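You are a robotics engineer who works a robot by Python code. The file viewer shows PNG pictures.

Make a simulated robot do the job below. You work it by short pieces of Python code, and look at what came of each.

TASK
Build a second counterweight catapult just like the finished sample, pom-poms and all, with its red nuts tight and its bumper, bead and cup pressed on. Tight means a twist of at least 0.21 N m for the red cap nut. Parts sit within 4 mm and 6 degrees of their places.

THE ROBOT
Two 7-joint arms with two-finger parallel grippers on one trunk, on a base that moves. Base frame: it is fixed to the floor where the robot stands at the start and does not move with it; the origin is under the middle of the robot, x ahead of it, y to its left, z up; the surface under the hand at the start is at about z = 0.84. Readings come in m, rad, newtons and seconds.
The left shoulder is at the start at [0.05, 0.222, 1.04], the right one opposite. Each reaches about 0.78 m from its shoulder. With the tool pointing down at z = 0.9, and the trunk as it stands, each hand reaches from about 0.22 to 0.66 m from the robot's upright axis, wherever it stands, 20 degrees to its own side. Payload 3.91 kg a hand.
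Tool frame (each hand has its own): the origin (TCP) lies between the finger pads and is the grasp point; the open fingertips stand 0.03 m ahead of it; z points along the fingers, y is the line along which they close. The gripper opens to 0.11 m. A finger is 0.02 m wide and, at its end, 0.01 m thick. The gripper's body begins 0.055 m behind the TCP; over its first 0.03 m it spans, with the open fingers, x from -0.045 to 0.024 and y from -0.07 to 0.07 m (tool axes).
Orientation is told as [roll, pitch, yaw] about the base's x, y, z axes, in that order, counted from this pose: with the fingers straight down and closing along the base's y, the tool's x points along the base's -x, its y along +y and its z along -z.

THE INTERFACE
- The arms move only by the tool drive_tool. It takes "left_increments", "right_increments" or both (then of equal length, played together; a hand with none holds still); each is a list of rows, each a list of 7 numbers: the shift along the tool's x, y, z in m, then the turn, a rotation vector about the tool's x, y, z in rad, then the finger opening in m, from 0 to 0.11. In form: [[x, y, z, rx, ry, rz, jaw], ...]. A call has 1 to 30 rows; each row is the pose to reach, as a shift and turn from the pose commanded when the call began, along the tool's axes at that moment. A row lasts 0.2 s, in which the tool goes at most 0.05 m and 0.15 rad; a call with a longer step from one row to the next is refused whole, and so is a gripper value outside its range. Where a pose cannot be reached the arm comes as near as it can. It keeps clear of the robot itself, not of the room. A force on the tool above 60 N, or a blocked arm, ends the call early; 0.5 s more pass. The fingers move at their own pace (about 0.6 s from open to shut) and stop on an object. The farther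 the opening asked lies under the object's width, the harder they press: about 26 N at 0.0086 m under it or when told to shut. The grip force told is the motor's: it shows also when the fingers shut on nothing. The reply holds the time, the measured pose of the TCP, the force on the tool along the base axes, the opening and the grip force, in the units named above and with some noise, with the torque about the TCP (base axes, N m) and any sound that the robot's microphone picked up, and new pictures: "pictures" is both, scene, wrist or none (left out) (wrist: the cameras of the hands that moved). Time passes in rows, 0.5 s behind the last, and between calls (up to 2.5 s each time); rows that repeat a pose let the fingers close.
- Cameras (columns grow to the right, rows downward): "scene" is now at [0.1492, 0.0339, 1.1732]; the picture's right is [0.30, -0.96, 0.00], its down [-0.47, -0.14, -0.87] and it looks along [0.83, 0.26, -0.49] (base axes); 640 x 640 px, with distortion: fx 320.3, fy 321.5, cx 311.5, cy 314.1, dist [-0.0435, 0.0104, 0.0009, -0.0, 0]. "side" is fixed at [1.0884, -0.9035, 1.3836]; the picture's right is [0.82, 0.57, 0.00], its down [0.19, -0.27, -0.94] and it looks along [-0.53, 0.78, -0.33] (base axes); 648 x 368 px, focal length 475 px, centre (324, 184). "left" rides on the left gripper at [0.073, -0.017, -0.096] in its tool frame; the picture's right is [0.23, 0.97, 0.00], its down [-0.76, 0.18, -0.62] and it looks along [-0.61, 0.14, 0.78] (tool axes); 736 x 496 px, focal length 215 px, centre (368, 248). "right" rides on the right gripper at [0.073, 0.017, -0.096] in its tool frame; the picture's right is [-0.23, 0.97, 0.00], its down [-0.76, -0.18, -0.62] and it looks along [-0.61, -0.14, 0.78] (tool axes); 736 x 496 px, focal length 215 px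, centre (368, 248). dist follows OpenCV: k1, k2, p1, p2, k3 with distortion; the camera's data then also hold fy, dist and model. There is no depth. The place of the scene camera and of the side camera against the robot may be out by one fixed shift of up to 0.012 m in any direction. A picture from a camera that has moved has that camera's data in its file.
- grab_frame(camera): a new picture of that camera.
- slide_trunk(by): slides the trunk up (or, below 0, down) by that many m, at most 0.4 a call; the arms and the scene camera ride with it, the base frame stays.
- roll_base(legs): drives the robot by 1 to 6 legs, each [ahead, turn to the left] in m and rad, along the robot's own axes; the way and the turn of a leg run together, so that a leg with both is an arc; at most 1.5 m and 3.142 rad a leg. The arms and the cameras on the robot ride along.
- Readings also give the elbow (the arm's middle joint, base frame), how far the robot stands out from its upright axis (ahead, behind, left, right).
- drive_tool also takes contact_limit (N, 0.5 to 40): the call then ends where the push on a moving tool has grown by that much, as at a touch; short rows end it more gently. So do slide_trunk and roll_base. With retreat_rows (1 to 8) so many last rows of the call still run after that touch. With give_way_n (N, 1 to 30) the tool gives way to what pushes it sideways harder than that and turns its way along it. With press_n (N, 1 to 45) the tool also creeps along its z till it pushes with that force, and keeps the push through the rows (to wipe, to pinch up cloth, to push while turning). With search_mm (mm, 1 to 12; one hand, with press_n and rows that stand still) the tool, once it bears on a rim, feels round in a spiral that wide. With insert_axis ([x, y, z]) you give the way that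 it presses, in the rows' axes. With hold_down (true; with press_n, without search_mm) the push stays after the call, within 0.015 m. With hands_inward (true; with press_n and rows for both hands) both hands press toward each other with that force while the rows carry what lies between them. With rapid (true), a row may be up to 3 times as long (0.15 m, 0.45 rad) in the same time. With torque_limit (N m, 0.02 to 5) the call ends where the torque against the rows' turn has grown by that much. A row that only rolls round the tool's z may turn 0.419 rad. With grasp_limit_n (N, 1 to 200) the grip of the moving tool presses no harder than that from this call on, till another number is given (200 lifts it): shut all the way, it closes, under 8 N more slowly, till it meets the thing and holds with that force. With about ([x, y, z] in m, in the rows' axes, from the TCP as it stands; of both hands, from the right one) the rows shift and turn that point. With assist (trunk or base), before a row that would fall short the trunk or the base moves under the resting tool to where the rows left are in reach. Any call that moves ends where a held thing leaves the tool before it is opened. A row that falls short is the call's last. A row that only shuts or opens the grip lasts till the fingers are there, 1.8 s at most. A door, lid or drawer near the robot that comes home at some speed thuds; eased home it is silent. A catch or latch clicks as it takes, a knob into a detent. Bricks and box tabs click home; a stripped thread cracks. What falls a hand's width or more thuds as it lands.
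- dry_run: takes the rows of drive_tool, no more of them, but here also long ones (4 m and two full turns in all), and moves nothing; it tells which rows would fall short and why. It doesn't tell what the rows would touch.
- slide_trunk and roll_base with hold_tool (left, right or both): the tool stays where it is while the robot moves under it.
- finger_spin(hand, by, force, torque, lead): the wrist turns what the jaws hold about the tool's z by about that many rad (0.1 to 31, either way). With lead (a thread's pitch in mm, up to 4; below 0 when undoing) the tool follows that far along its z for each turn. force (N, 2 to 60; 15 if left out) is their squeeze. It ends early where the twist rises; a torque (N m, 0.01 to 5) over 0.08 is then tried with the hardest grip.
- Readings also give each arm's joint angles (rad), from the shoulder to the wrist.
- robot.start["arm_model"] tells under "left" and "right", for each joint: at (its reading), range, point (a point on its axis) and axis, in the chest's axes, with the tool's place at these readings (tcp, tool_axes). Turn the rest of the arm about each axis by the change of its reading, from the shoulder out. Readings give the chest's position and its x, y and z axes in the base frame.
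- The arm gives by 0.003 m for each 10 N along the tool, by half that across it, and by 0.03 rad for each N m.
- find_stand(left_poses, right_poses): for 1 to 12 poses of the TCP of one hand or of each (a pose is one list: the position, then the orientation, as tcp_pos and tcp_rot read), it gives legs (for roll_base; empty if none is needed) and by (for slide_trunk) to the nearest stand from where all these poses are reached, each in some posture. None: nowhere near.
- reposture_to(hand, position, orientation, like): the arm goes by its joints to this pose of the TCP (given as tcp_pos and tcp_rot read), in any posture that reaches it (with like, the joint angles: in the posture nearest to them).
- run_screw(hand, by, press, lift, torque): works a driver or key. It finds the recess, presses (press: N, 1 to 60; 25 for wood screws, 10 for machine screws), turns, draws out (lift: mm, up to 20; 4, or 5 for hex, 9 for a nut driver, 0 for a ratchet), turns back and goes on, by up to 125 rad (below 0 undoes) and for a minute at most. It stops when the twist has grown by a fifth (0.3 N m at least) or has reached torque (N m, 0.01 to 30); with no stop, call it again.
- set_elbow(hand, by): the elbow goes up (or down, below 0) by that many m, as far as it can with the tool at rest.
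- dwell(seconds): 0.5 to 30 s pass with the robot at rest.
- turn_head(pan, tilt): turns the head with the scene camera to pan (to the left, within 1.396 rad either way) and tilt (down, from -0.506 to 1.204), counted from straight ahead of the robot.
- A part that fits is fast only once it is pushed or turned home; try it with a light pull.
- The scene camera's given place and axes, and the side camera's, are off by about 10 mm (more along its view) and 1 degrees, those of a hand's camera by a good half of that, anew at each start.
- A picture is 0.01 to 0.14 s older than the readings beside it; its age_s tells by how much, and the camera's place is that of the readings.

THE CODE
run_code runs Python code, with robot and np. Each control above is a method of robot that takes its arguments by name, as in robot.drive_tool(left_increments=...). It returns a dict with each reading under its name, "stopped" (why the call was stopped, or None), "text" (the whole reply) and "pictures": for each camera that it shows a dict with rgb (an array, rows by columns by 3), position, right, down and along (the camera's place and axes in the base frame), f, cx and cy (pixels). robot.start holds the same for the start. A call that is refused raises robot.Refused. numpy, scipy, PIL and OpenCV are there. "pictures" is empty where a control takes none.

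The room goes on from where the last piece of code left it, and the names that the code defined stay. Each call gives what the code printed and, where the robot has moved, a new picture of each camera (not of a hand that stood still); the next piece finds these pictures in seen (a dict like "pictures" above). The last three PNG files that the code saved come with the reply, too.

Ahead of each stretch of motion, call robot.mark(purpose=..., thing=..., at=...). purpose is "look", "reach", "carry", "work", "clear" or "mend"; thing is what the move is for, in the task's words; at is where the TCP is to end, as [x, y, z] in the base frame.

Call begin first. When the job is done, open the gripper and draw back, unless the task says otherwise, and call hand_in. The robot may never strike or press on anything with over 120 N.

Request:
begin()

```text
The code runs in /workdir/runs/start0.
time_s: 0.0
left_tcp_pos: [0.4551, 0.3535, 1.1939]
left_tcp_rot: [0.0, -0.002, 0.002]
left_wrist_force: [0.2, 0.5, -0.1]
left_wrist_torque: [0.01, 0.02, 0.01]
left_gripper_width: 0.1099
left_grip_force: 0.1
left_joint angles: [-0.571, 2.56, 0.826, 0.881, 2.238, -2.011, 0.14]
left_elbow: [0.1992, 0.3721, 1.2515]
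right_tcp_pos: [0.462, -0.0594, 1.1079]
right_tcp_rot: [0.001, 0.0, -0.001]
right_wrist_force: [-0.6, 0.1, -0.6]
right_wrist_torque: [0.0, -0.01, 0.01]
right_gripper_width: 0.1098
right_grip_force: 0.1
right_joint angles: [2.011, 0.237, -1.363, 1.164, -1.272, 2.011, -2.103]
right_elbow: [0.3149, -0.2727, 1.1675]
trunk travel left (down, up): [-0.282, 0.2]
robot x, y, heading: [-0.0003, -0.0031, 0.0]
stands out: [0.508, 0.293, 0.445, 0.342]
chest position: [0.0001, -0.001, 1.0391]
chest axes: [[1.0, 0.0, 0.0], [0.0, 1.0, 0.0], [0.0, 0.0, 1.0]]
head pan, tilt: [0.3, 0.511]
at 0 s; pictures: scene, right, left, side
```

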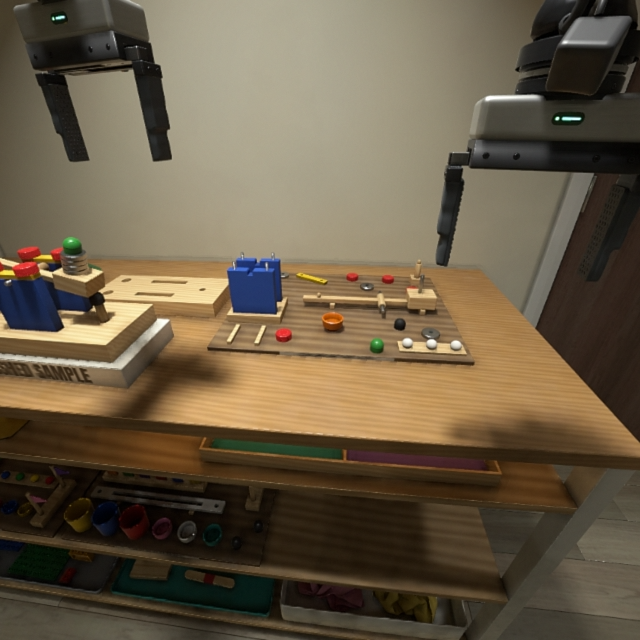

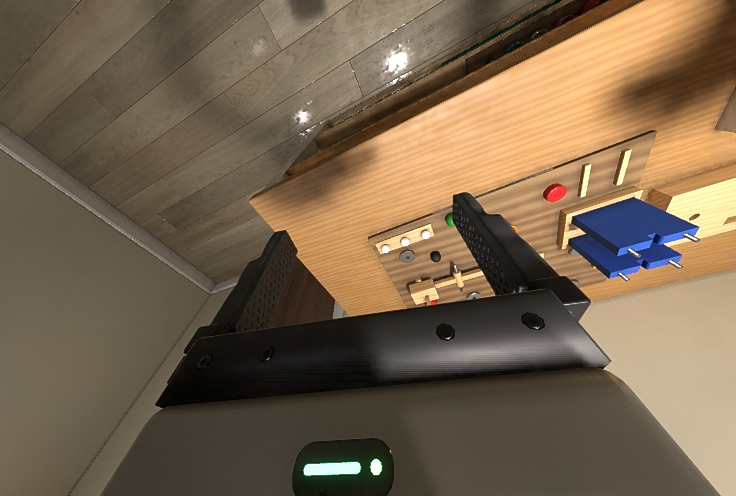

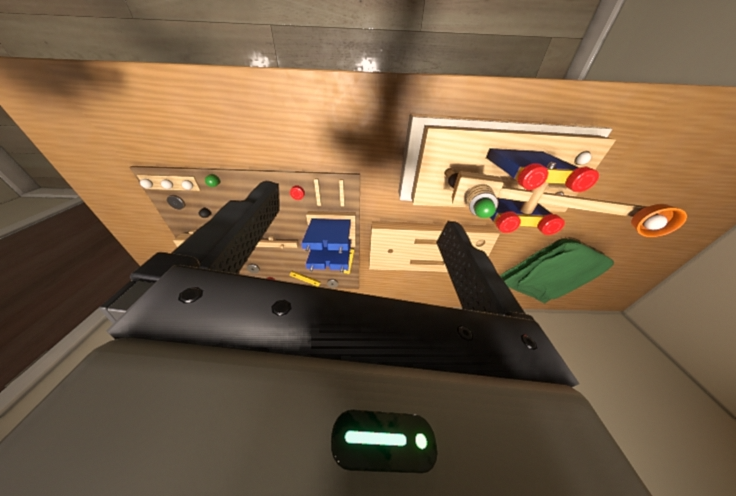

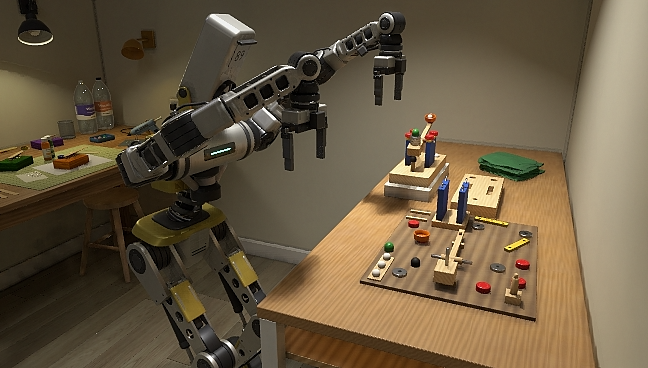

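```python
import numpy as np, cv2, json
from PIL import Image
print(robot.start.keys())
P=robot.start['pictures']
for k,v in P.items():
    print(k,{a:(b if a!='rgb' else b.shape) for a,b in v.items()})
print(robot.start['arm_model'])
def crop(p,box,s,name):
    im=Image.fromarray(p['rgb'] if isinstance(p,dict) else p).crop(box)
    im=im.resize((int(im.width*s),int(im.height*s)),Image.BICUBIC)
    im.save(name)
crop(P['scene'],(190,230,490,380),4,'a.png')
crop(P['left'],(390,100,700,260),4,'b.png')
crop(P['side'],(340,100,560,330),5,'c.png')
print([m for m in dir(robot) if not m.startswith('_')])
```

```text
dict_keys(['stopped', 'text', 'time_s', 'left_tcp_pos', 'left_tcp_rot', 'left_wrist_force', 'left_wrist_torque', 'left_gripper_width', 'left_grip_force', 'left_joint angles', 'left_elbow', 'right_tcp_pos', 'right_tcp_rot', 'right_wrist_force', 'right_wrist_torque', 'right_gripper_width', 'right_grip_force', 'right_joint angles', 'right_elbow', 'trunk travel left (down, up)', 'robot x, y, heading', 'stands out', 'chest position', 'chest axes', 'head pan, tilt', 'pictures', 'arm_model'])
scene {'position': array([0.1492, 0.0339, 1.1732]), 'right': array([ 0.2964, -0.9551,  0.    ]), 'down': array([-0.4672, -0.145 , -0.8722]), 'along': array([ 0.833 ,  0.2585, -0.4892]), 'f': 320.3, 'cx': 311.5, 'cy': 314.1, 'fy': 321.5, 'dist': array([-0.0435,  0.0104,  0.0009, -0.    ,  0.    ]), 'model': 'radial', 'age_s': 0.095, 'rgb': (640, 640, 3)}
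right {'position': array([ 0.3898, -0.0442,  1.2048]), 'right': array([ 2.276e-01,  9.738e-01, -7.000e-04]), 'down': array([ 0.7621, -0.1777,  0.6226]), 'along': array([ 0.6061, -0.1423, -0.7825]), 'f': 215.0, 'cx': 368.0, 'cy': 248.0, 'age_s': 0.114, 'rgb': (496, 736, 3)}
left {'position': array([0.3836, 0.3373, 1.288 ]), 'right': array([-2.269e-01,  9.739e-01, -2.000e-04]), 'down': array([0.7607, 0.1774, 0.6244]), 'along': array([ 0.6082,  0.1415, -0.7811]), 'f': 215.0, 'cx': 368.0, 'cy': 248.0, 'age_s': 0.118, 'rgb': (496, 736, 3)}
side {'position': array([ 1.0884, -0.9035,  1.3836]), 'right': array([0.825 , 0.5651, 0.    ]), 'down': array([ 0.1871, -0.2732, -0.9436]), 'along': array([-0.5332,  0.7785, -0.3311]), 'f': 475.4, 'cx': 324.0, 'cy': 184.0, 'age_s': 0.123, 'rgb': (368, 648, 3)}
{'left': {'at': [-0.57037, 2.55987, 0.82484, 0.88174, 2.23804, -2.0101, 0.13875], 'range': [[-1.15192, 2.96706], [-0.40143, 2.56563], [-2.56563, 2.56563], [0.03491, 2.51327], [-2.86234, 2.86234], [-2.00713, 2.00713], [-3.00197, 3.00197]], 'point': [[0.05, 0.1578, 0.0], [0.05, 0.2222, 0.0], [0.0903, 0.2713, 0.0628], [0.2, 0.3735, 0.2088], [0.2795, 0.3783, 0.2593], [0.455, 0.354, 0.3428], [0.4551, 0.354, 0.2878]], 'axis': [[0.0, -1.0, 0.0], [0.8417, 0.0, -0.5399], [-0.4511, -0.5494, -0.7033], [0.4169, 0.5671, -0.7104], [-0.8959, 0.1243, -0.4265], [-0.1374, -0.9905, -0.0002], [-0.0013, 0.0, 1.0]], 'slides': [False, False, False, False, False, False, False], 'tcp': [0.4552, 0.3539, 0.1528], 'tool_axes': [[-1.0, -0.001, -0.0013], [-0.001, 1.0, 0.0], [0.0013, 0.0, -1.0]]}, 'right': {'at': [2.00992, 0.23754, -1.36275, 1.16361, -1.27182, 2.00992, -2.10277], 'range': [[-1.15192, 2.96706], [-0.40143, 2.56563], [-2.56563, 2.56563], [0.03491, 2.51327], [-2.86234, 2.86234], [-2.00713, 2.00713], [-3.00197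, 3.00197]], 'point': [[0.05, -0.1578, 0.0], [0.05, -0.2222, 0.0], [0.1285, -0.2432, 0.0369], [0.3142, -0.2732, 0.1287], [0.3717, -0.2132, 0.1732], [0.4616, -0.0604, 0.2565], [0.4616, -0.0604, 0.2015]], 'axis': [[0.0, -1.0, 0.0], [0.4251, 0.0, -0.9051], [0.8797, -0.2353, 0.4132], [-0.46, -0.2008, 0.8649], [0.4591, 0.78, 0.4252], [-0.8618, 0.5072, 0.0001], [0.0, 0.0001, -1.0]], 'slides': [False, False, False, False, False, False, False], 'tcp': [0.4616, -0.0604, 0.0665], 'tool_axes': [[-1.0, -0.0001, 0.0], [-0.0001, 1.0, 0.0001], [0.0, 0.0001, -1.0]]}}
['Refused', 'start']
at 0 s; pictures: a.png, b.png, c.png
```

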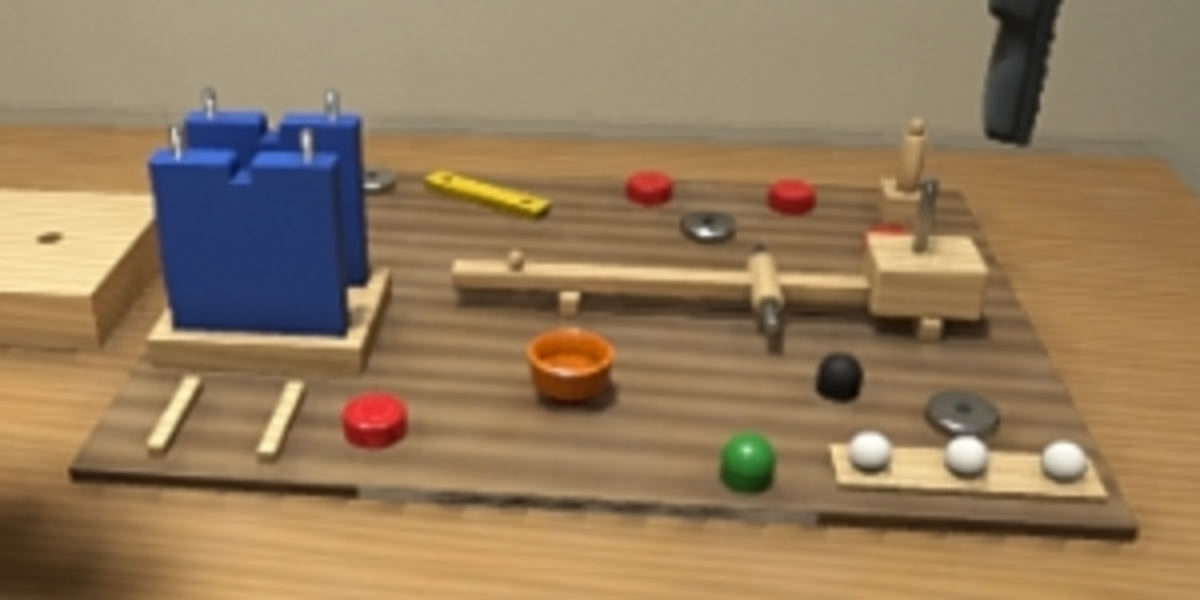

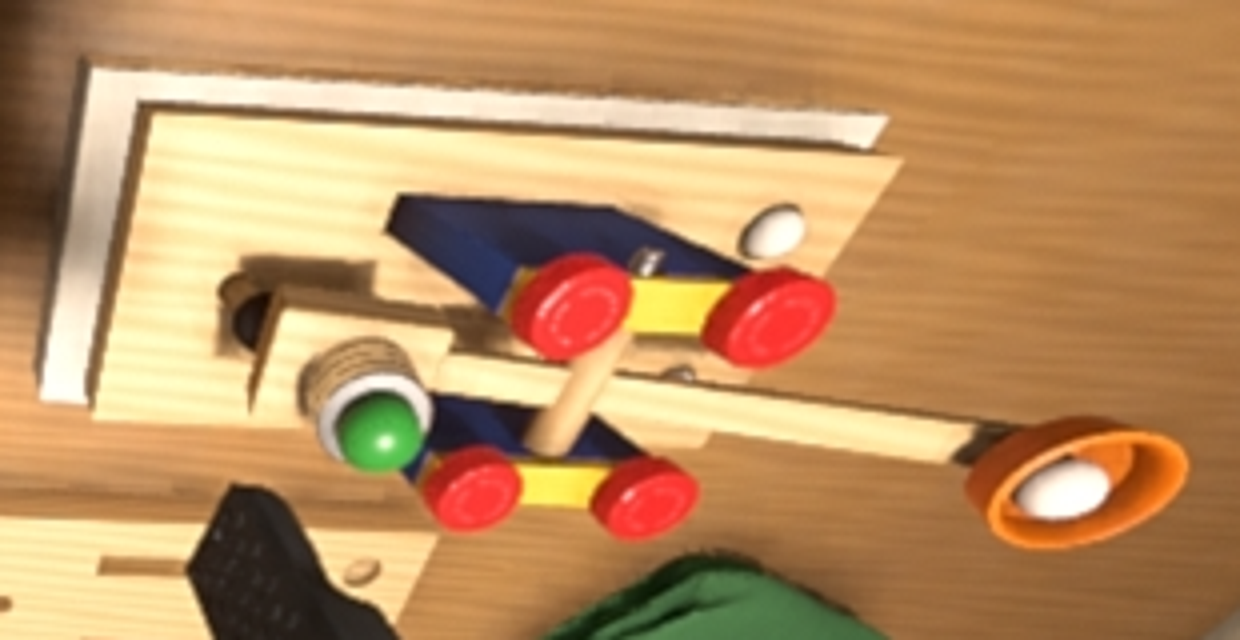

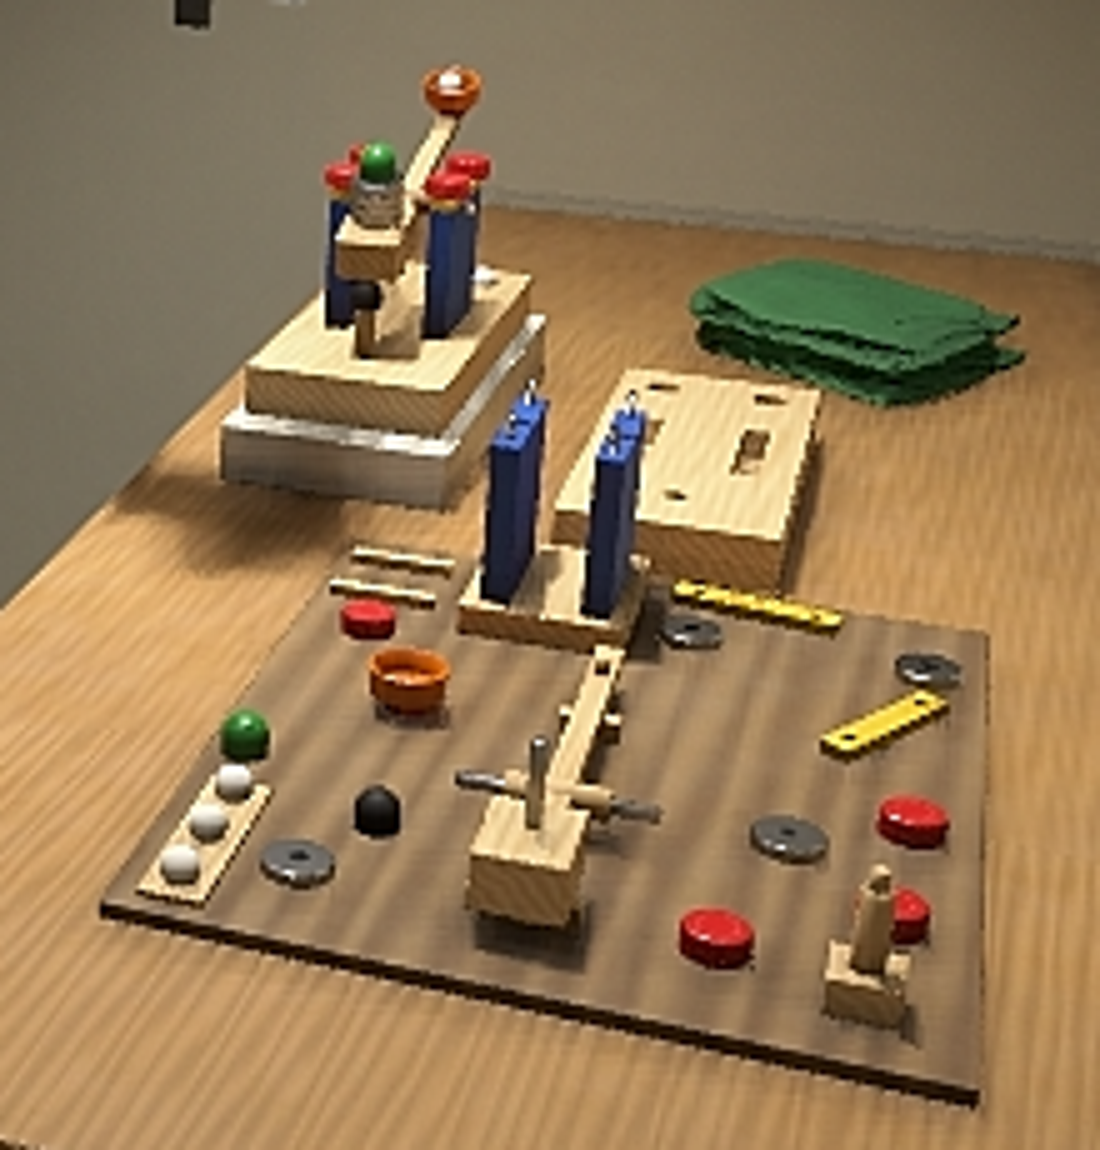

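```python
import pickle, os
def avg(cam,n=6):
    fs=[]
    for i in range(n):
        r=robot.grab_frame(camera=cam)
        p=r['pictures'][cam]
        fs.append(p['rgb'].astype(np.float32))
    p=dict(p); p['rgb']=np.clip(np.mean(fs,0)+.5,0,255).astype(np.uint8); p['std']=float(np.std(fs,0).mean())
    return p
IM={}
for c in ['scene','left','right','side']:
    IM[c+'0']=avg(c,8); print(c,IM[c+'0']['std'],IM[c+'0']['position'])
r=robot.grab_frame(camera='scene'); print(r.keys()); print(r['text'])
robot.mark(purpose='look',thing='finished sample',at=[0.455,0.354,1.194])
r=robot.turn_head(pan=0.85,tilt=0.5)
print(r['text'])
IM['scene1']=avg('scene',8)
Image.fromarray(IM['scene1']['rgb']).save('a.png')
crop(IM['scene1'],(130,180,430,420),4,'b.png')
```

```text
scene 0.6964164972305298 [0.1492 0.0339 1.1732]
left 3.6329007148742676 [0.3836 0.3373 1.288 ]
right 3.281795024871826 [ 0.3898 -0.0442  1.2048]
side 0.6836690306663513 [ 1.0884 -0.9035  1.3836]
dict_keys(['stopped', 'text', 'taken', 'pictures'])
taken
time_s: 1.4
left_tcp_pos: [0.4551, 0.3536, 1.1939]
left_tcp_rot: [0.0, -0.002, 0.002]
left_wrist_force: [0.2, -1.2, 0.0]
left_wrist_torque: [0.0, -0.01, 0.04]
left_gripper_width: 0.1099
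left_grip_force: 0.1
left_joint angles: [-0.571, 2.56, 0.826, 0.881, 2.238, -2.011, 0.14]
left_elbow: [0.1992, 0.3721, 1.2515]
right_tcp_pos: [0.462, -0.0594, 1.1079]
right_tcp_rot: [0.001, 0.0, -0.001]
right_wrist_force: [-0.1, -0.2, -0.8]
right_wrist_torque: [0.0, 0.01, 0.02]
right_gripper_width: 0.1098
right_grip_force: 0.0
right_joint angles: [2.011, 0.237, -1.363, 1.164, -1.272, 2.011, -2.103]
right_elbow: [0.3149, -0.2727, 1.1675]
trunk travel left (down, up): [-0.282, 0.2]
robot x, y, heading: [-0.0003, -0.0031, 0.0]
stands out: [0.508, 0.293, 0.445, 0.342]
chest position: [0.0001, -0.001, 1.0391]
chest axes: [[1.0, 0.0, 0.0], [0.0, 1.0, 0.0], [0.0, 0.0, 1.0]]
head pan, tilt: [0.852, 0.501]
at 1 s; pictures: scene, side, a.png, b.png
```

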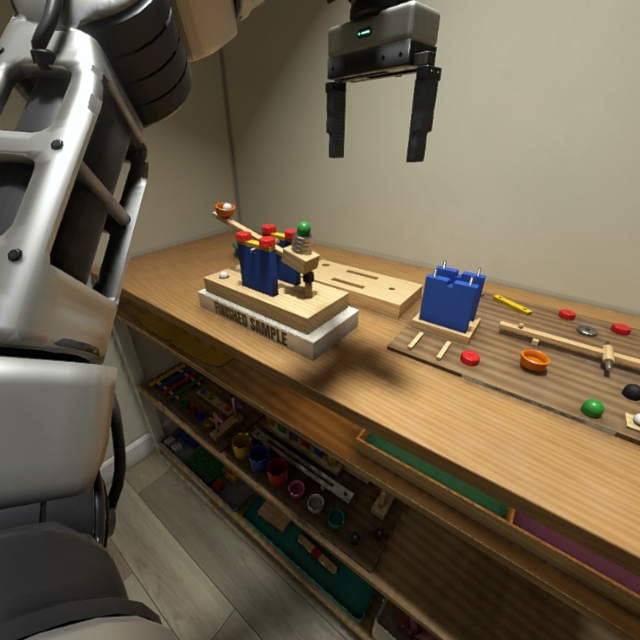

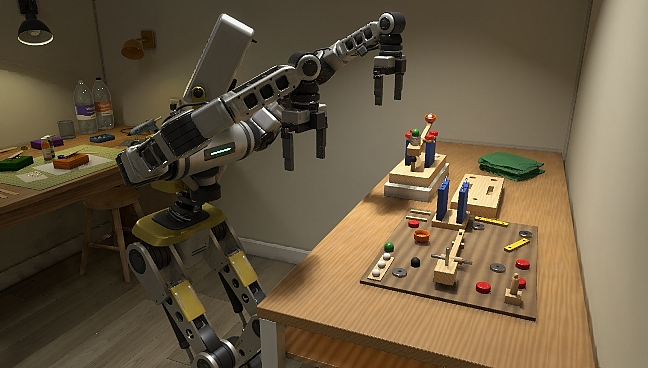

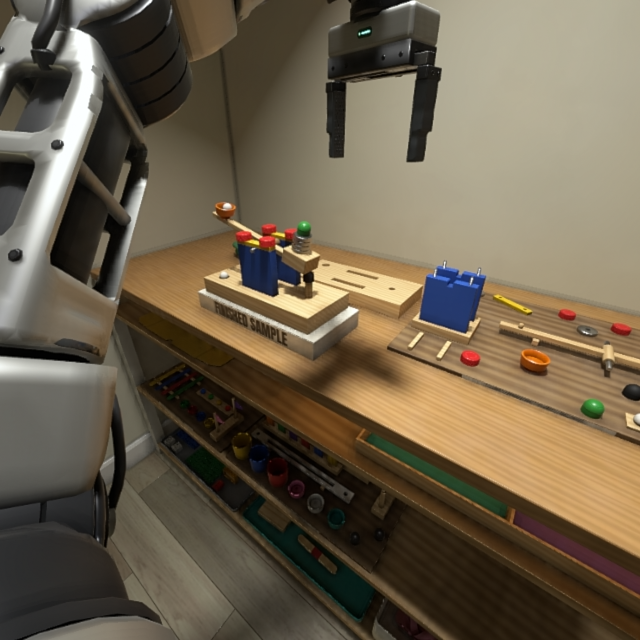

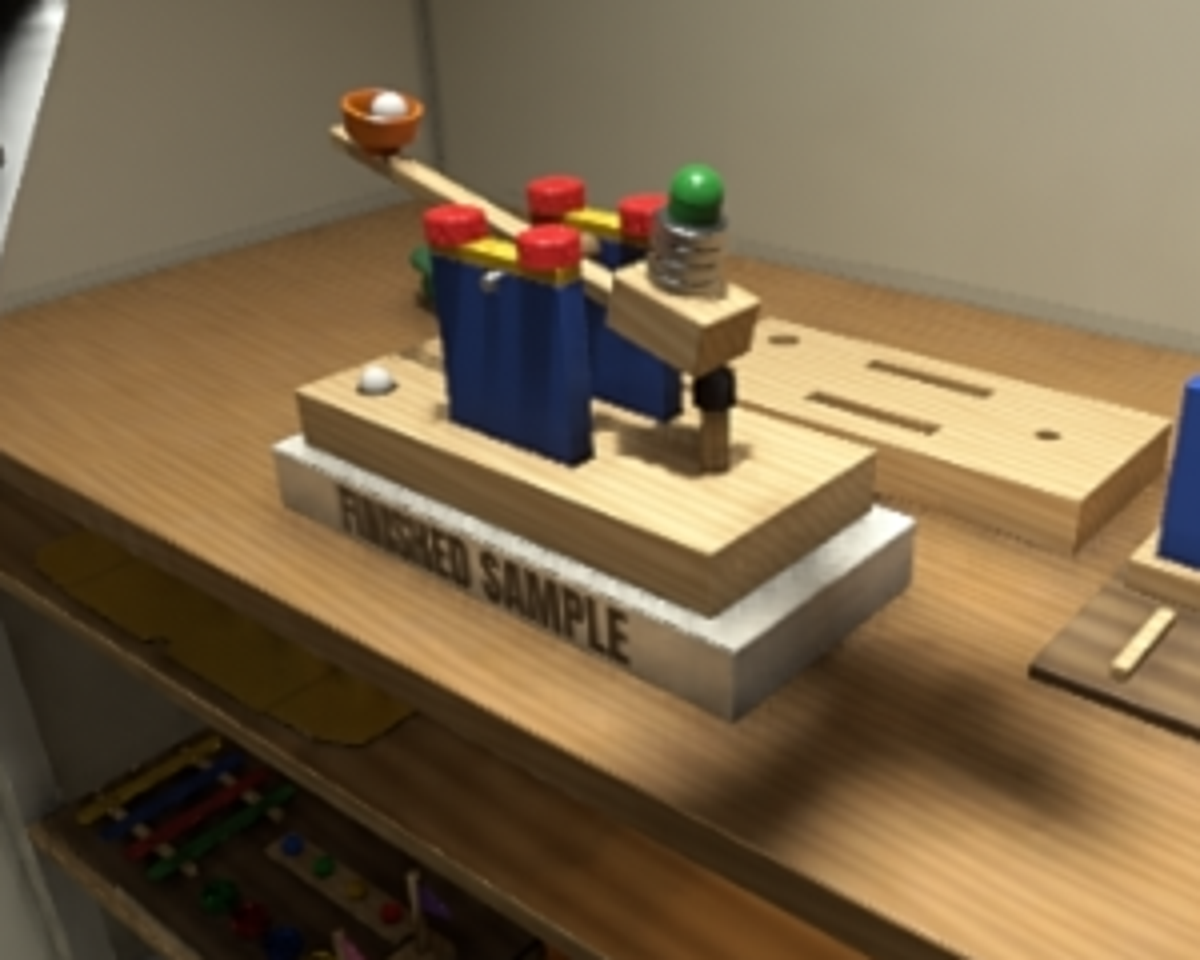

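```python
def crop(p,box,s,name,grid=0):
    a=p['rgb'] if isinstance(p,dict) else p
    im=Image.fromarray(a).crop(box)
    im=im.resize((int(im.width*s),int(im.height*s)),Image.LANCZOS)
    if grid:
        from PIL import ImageDraw
        d=ImageDraw.Draw(im)
        for x in range((box[0]//grid+1)*grid,box[2],grid):
            X=(x+.5-box[0])*s; d.line([(X,0),(X,8)],fill=(255,255,0)); d.text((X+2,8),str(x),fill=(255,255,0))
        for y in range((box[1]//grid+1)*grid,box[3],grid):
            Y=(y+.5-box[1])*s; d.line([(0,Y),(8,Y)],fill=(255,255,0)); d.text((10,Y-5),str(y),fill=(255,255,0))
    if name: im.save(name)
    return im
crop(IM['scene0'],(0,220,130,340),9,'a.png',10)
crop(IM['left0'],(430,130,630,250),6,'b.png',10)
crop(IM['side0'],(380,105,470,205),11,'c.png',10)
```

```text
at 1 s; pictures: a.png, b.png, c.png
```

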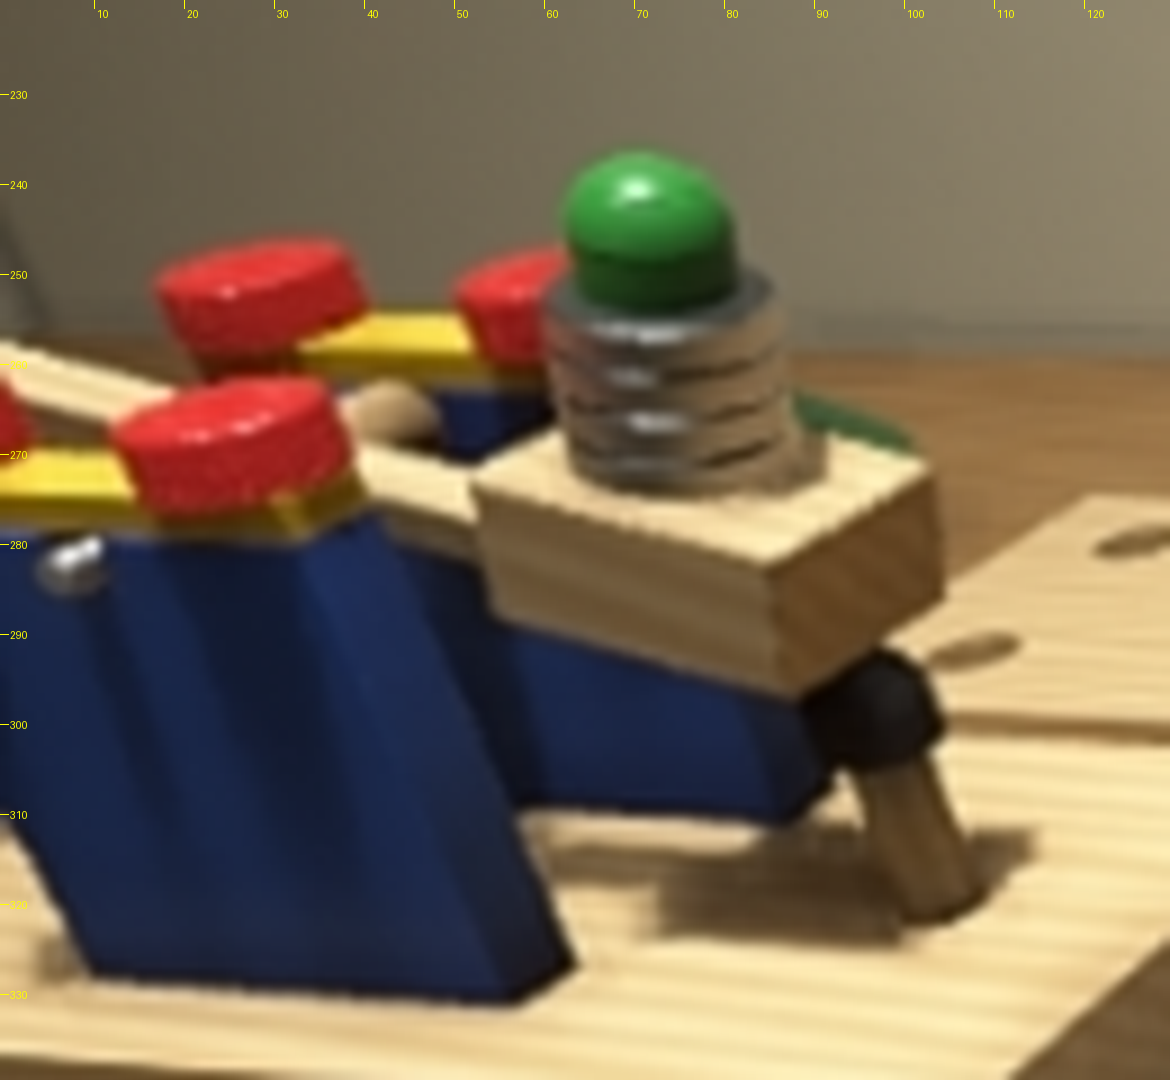

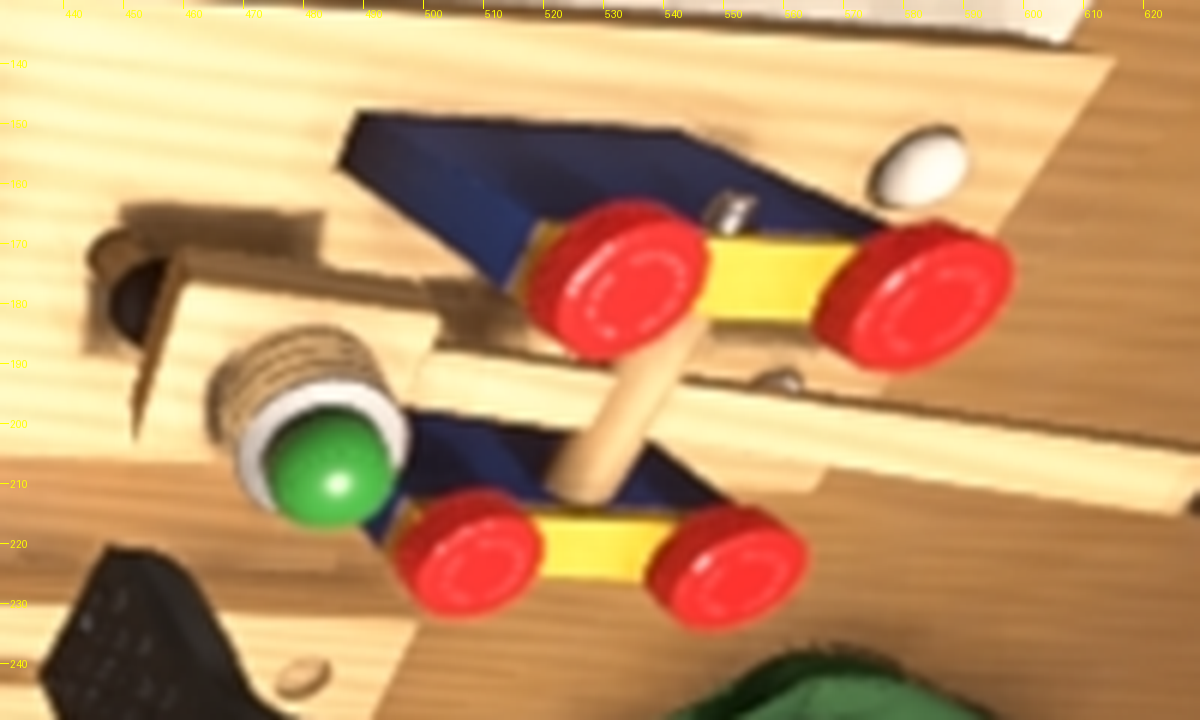

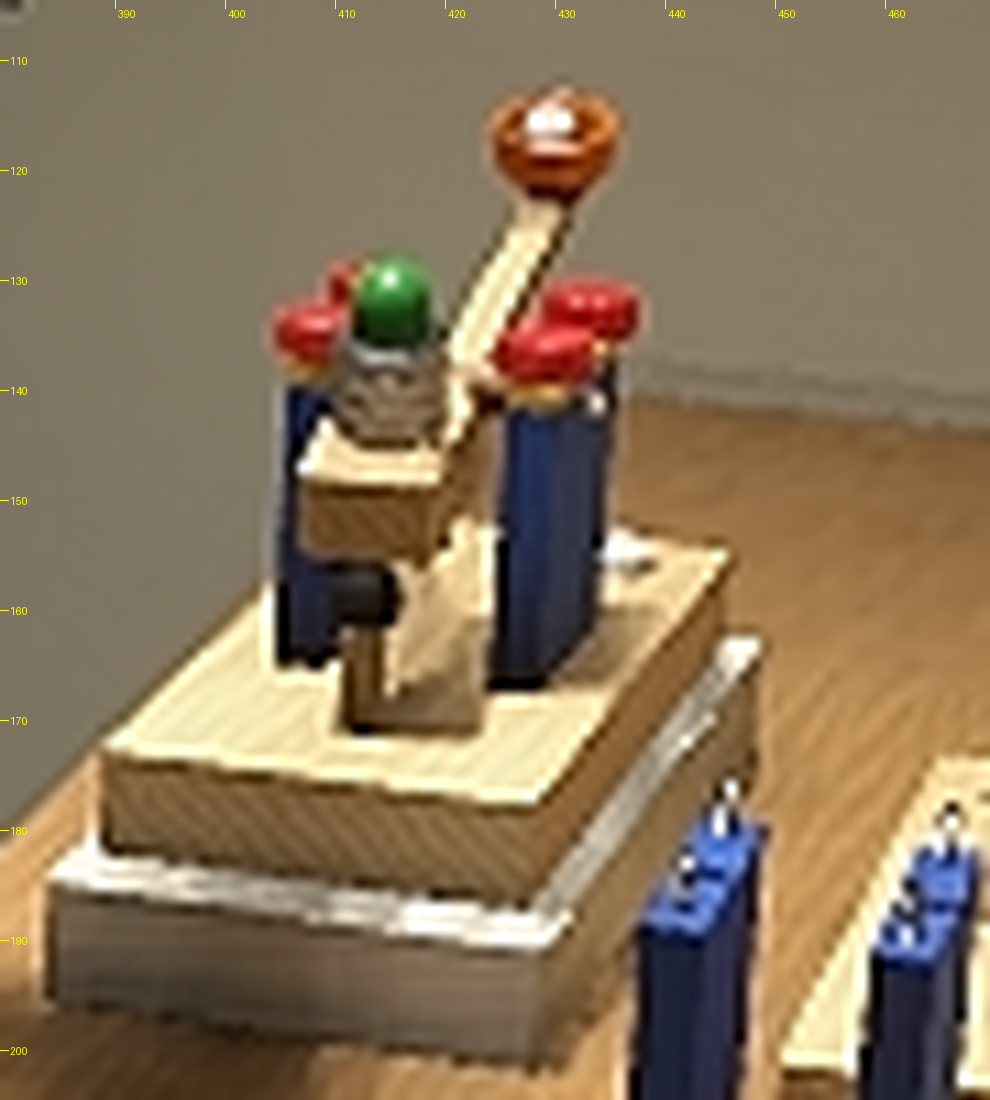

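```python
crop(IM['side0'],(350,165,550,330),6,'a.png',10)
crop(IM['left0'],(120,150,380,300),5,'b.png',10)
crop(IM['right0'],(350,110,736,320),3.5,'c.png',20)
```

```text
at 1 s; pictures: a.png, b.png, c.png
```

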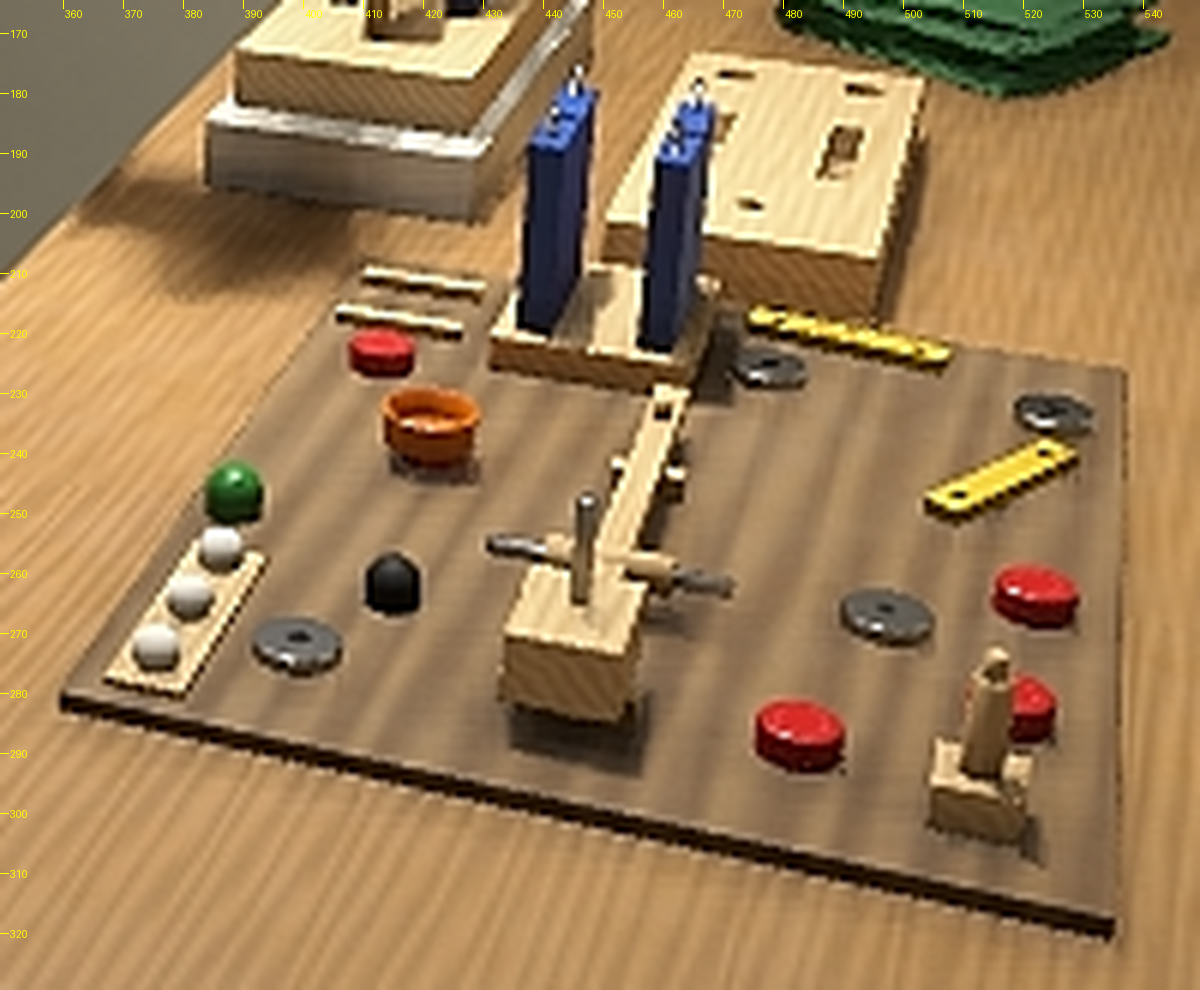

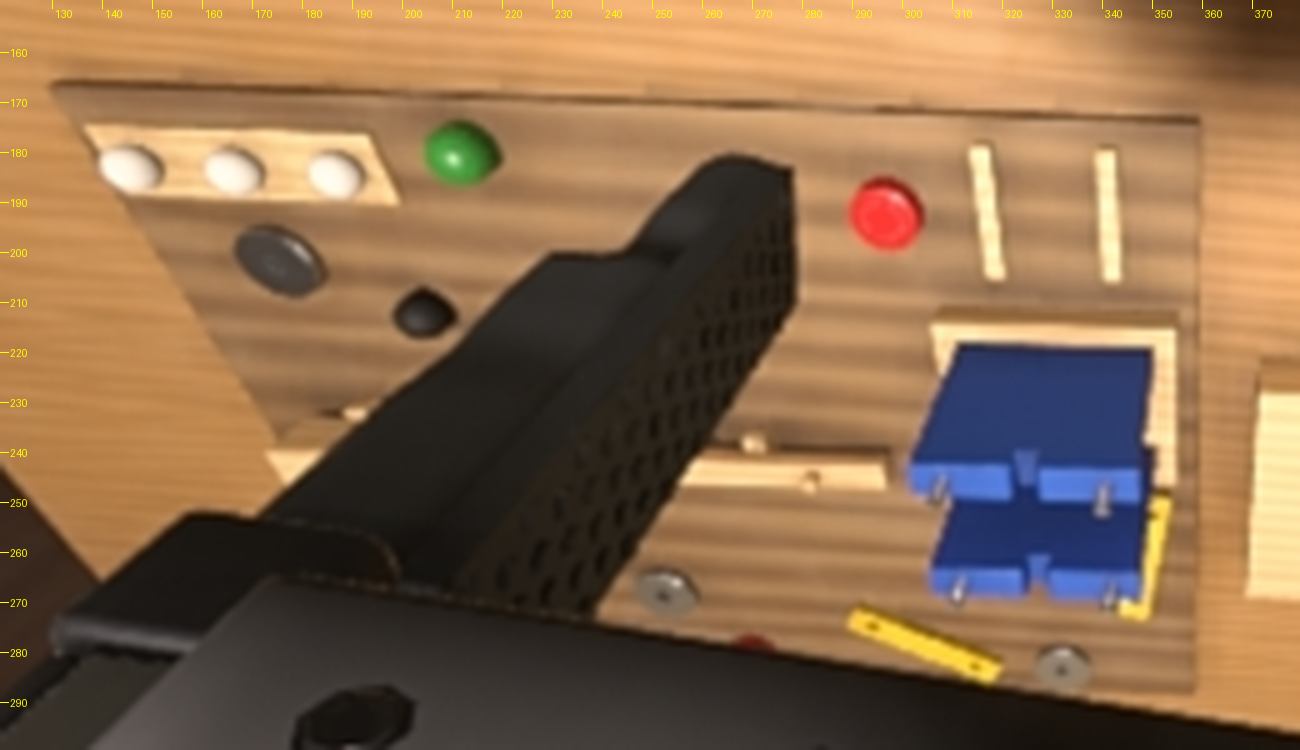

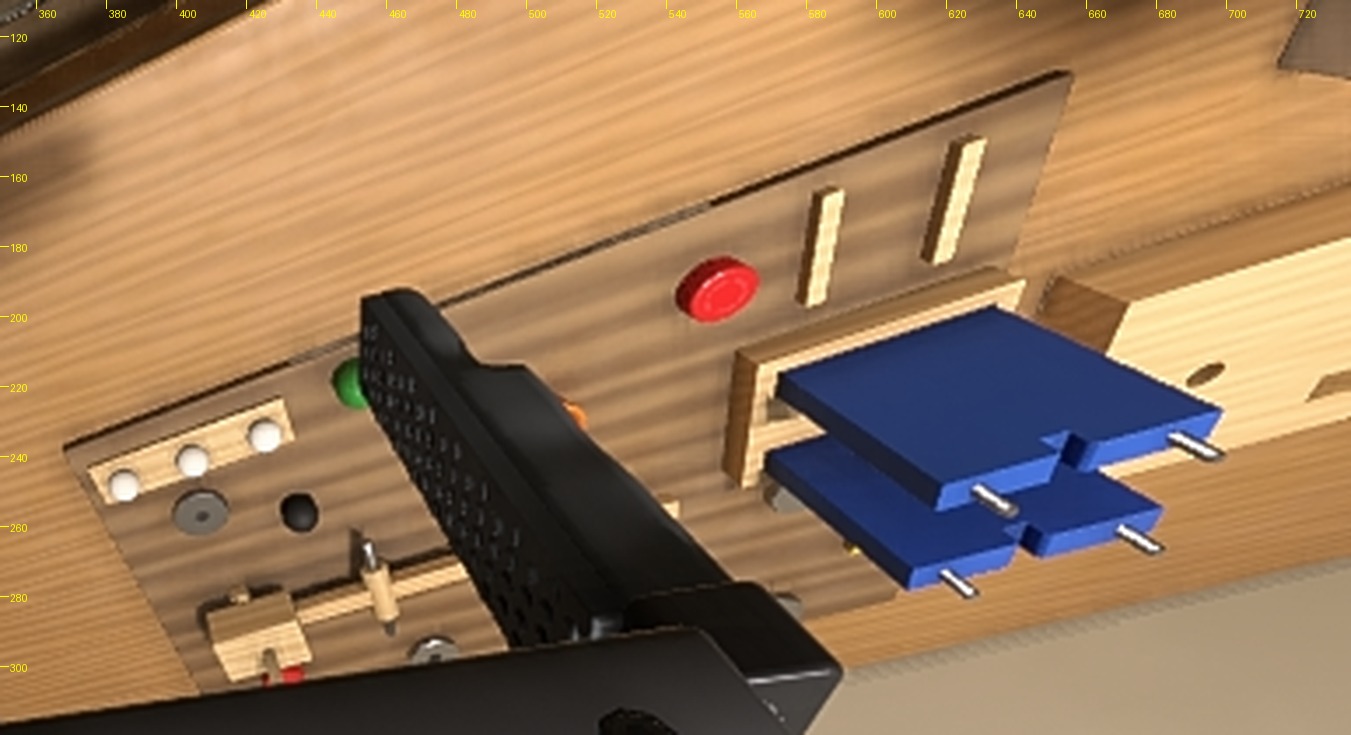

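```python
crop(IM['scene0'],(195,240,345,370),8,'a.png',10)
crop(IM['scene0'],(335,250,485,375),8,'b.png',10)
crop(IM['scene1'],(300,240,500,380),6,'c.png',10)
```

```text
at 1 s; pictures: a.png, b.png, c.png
```

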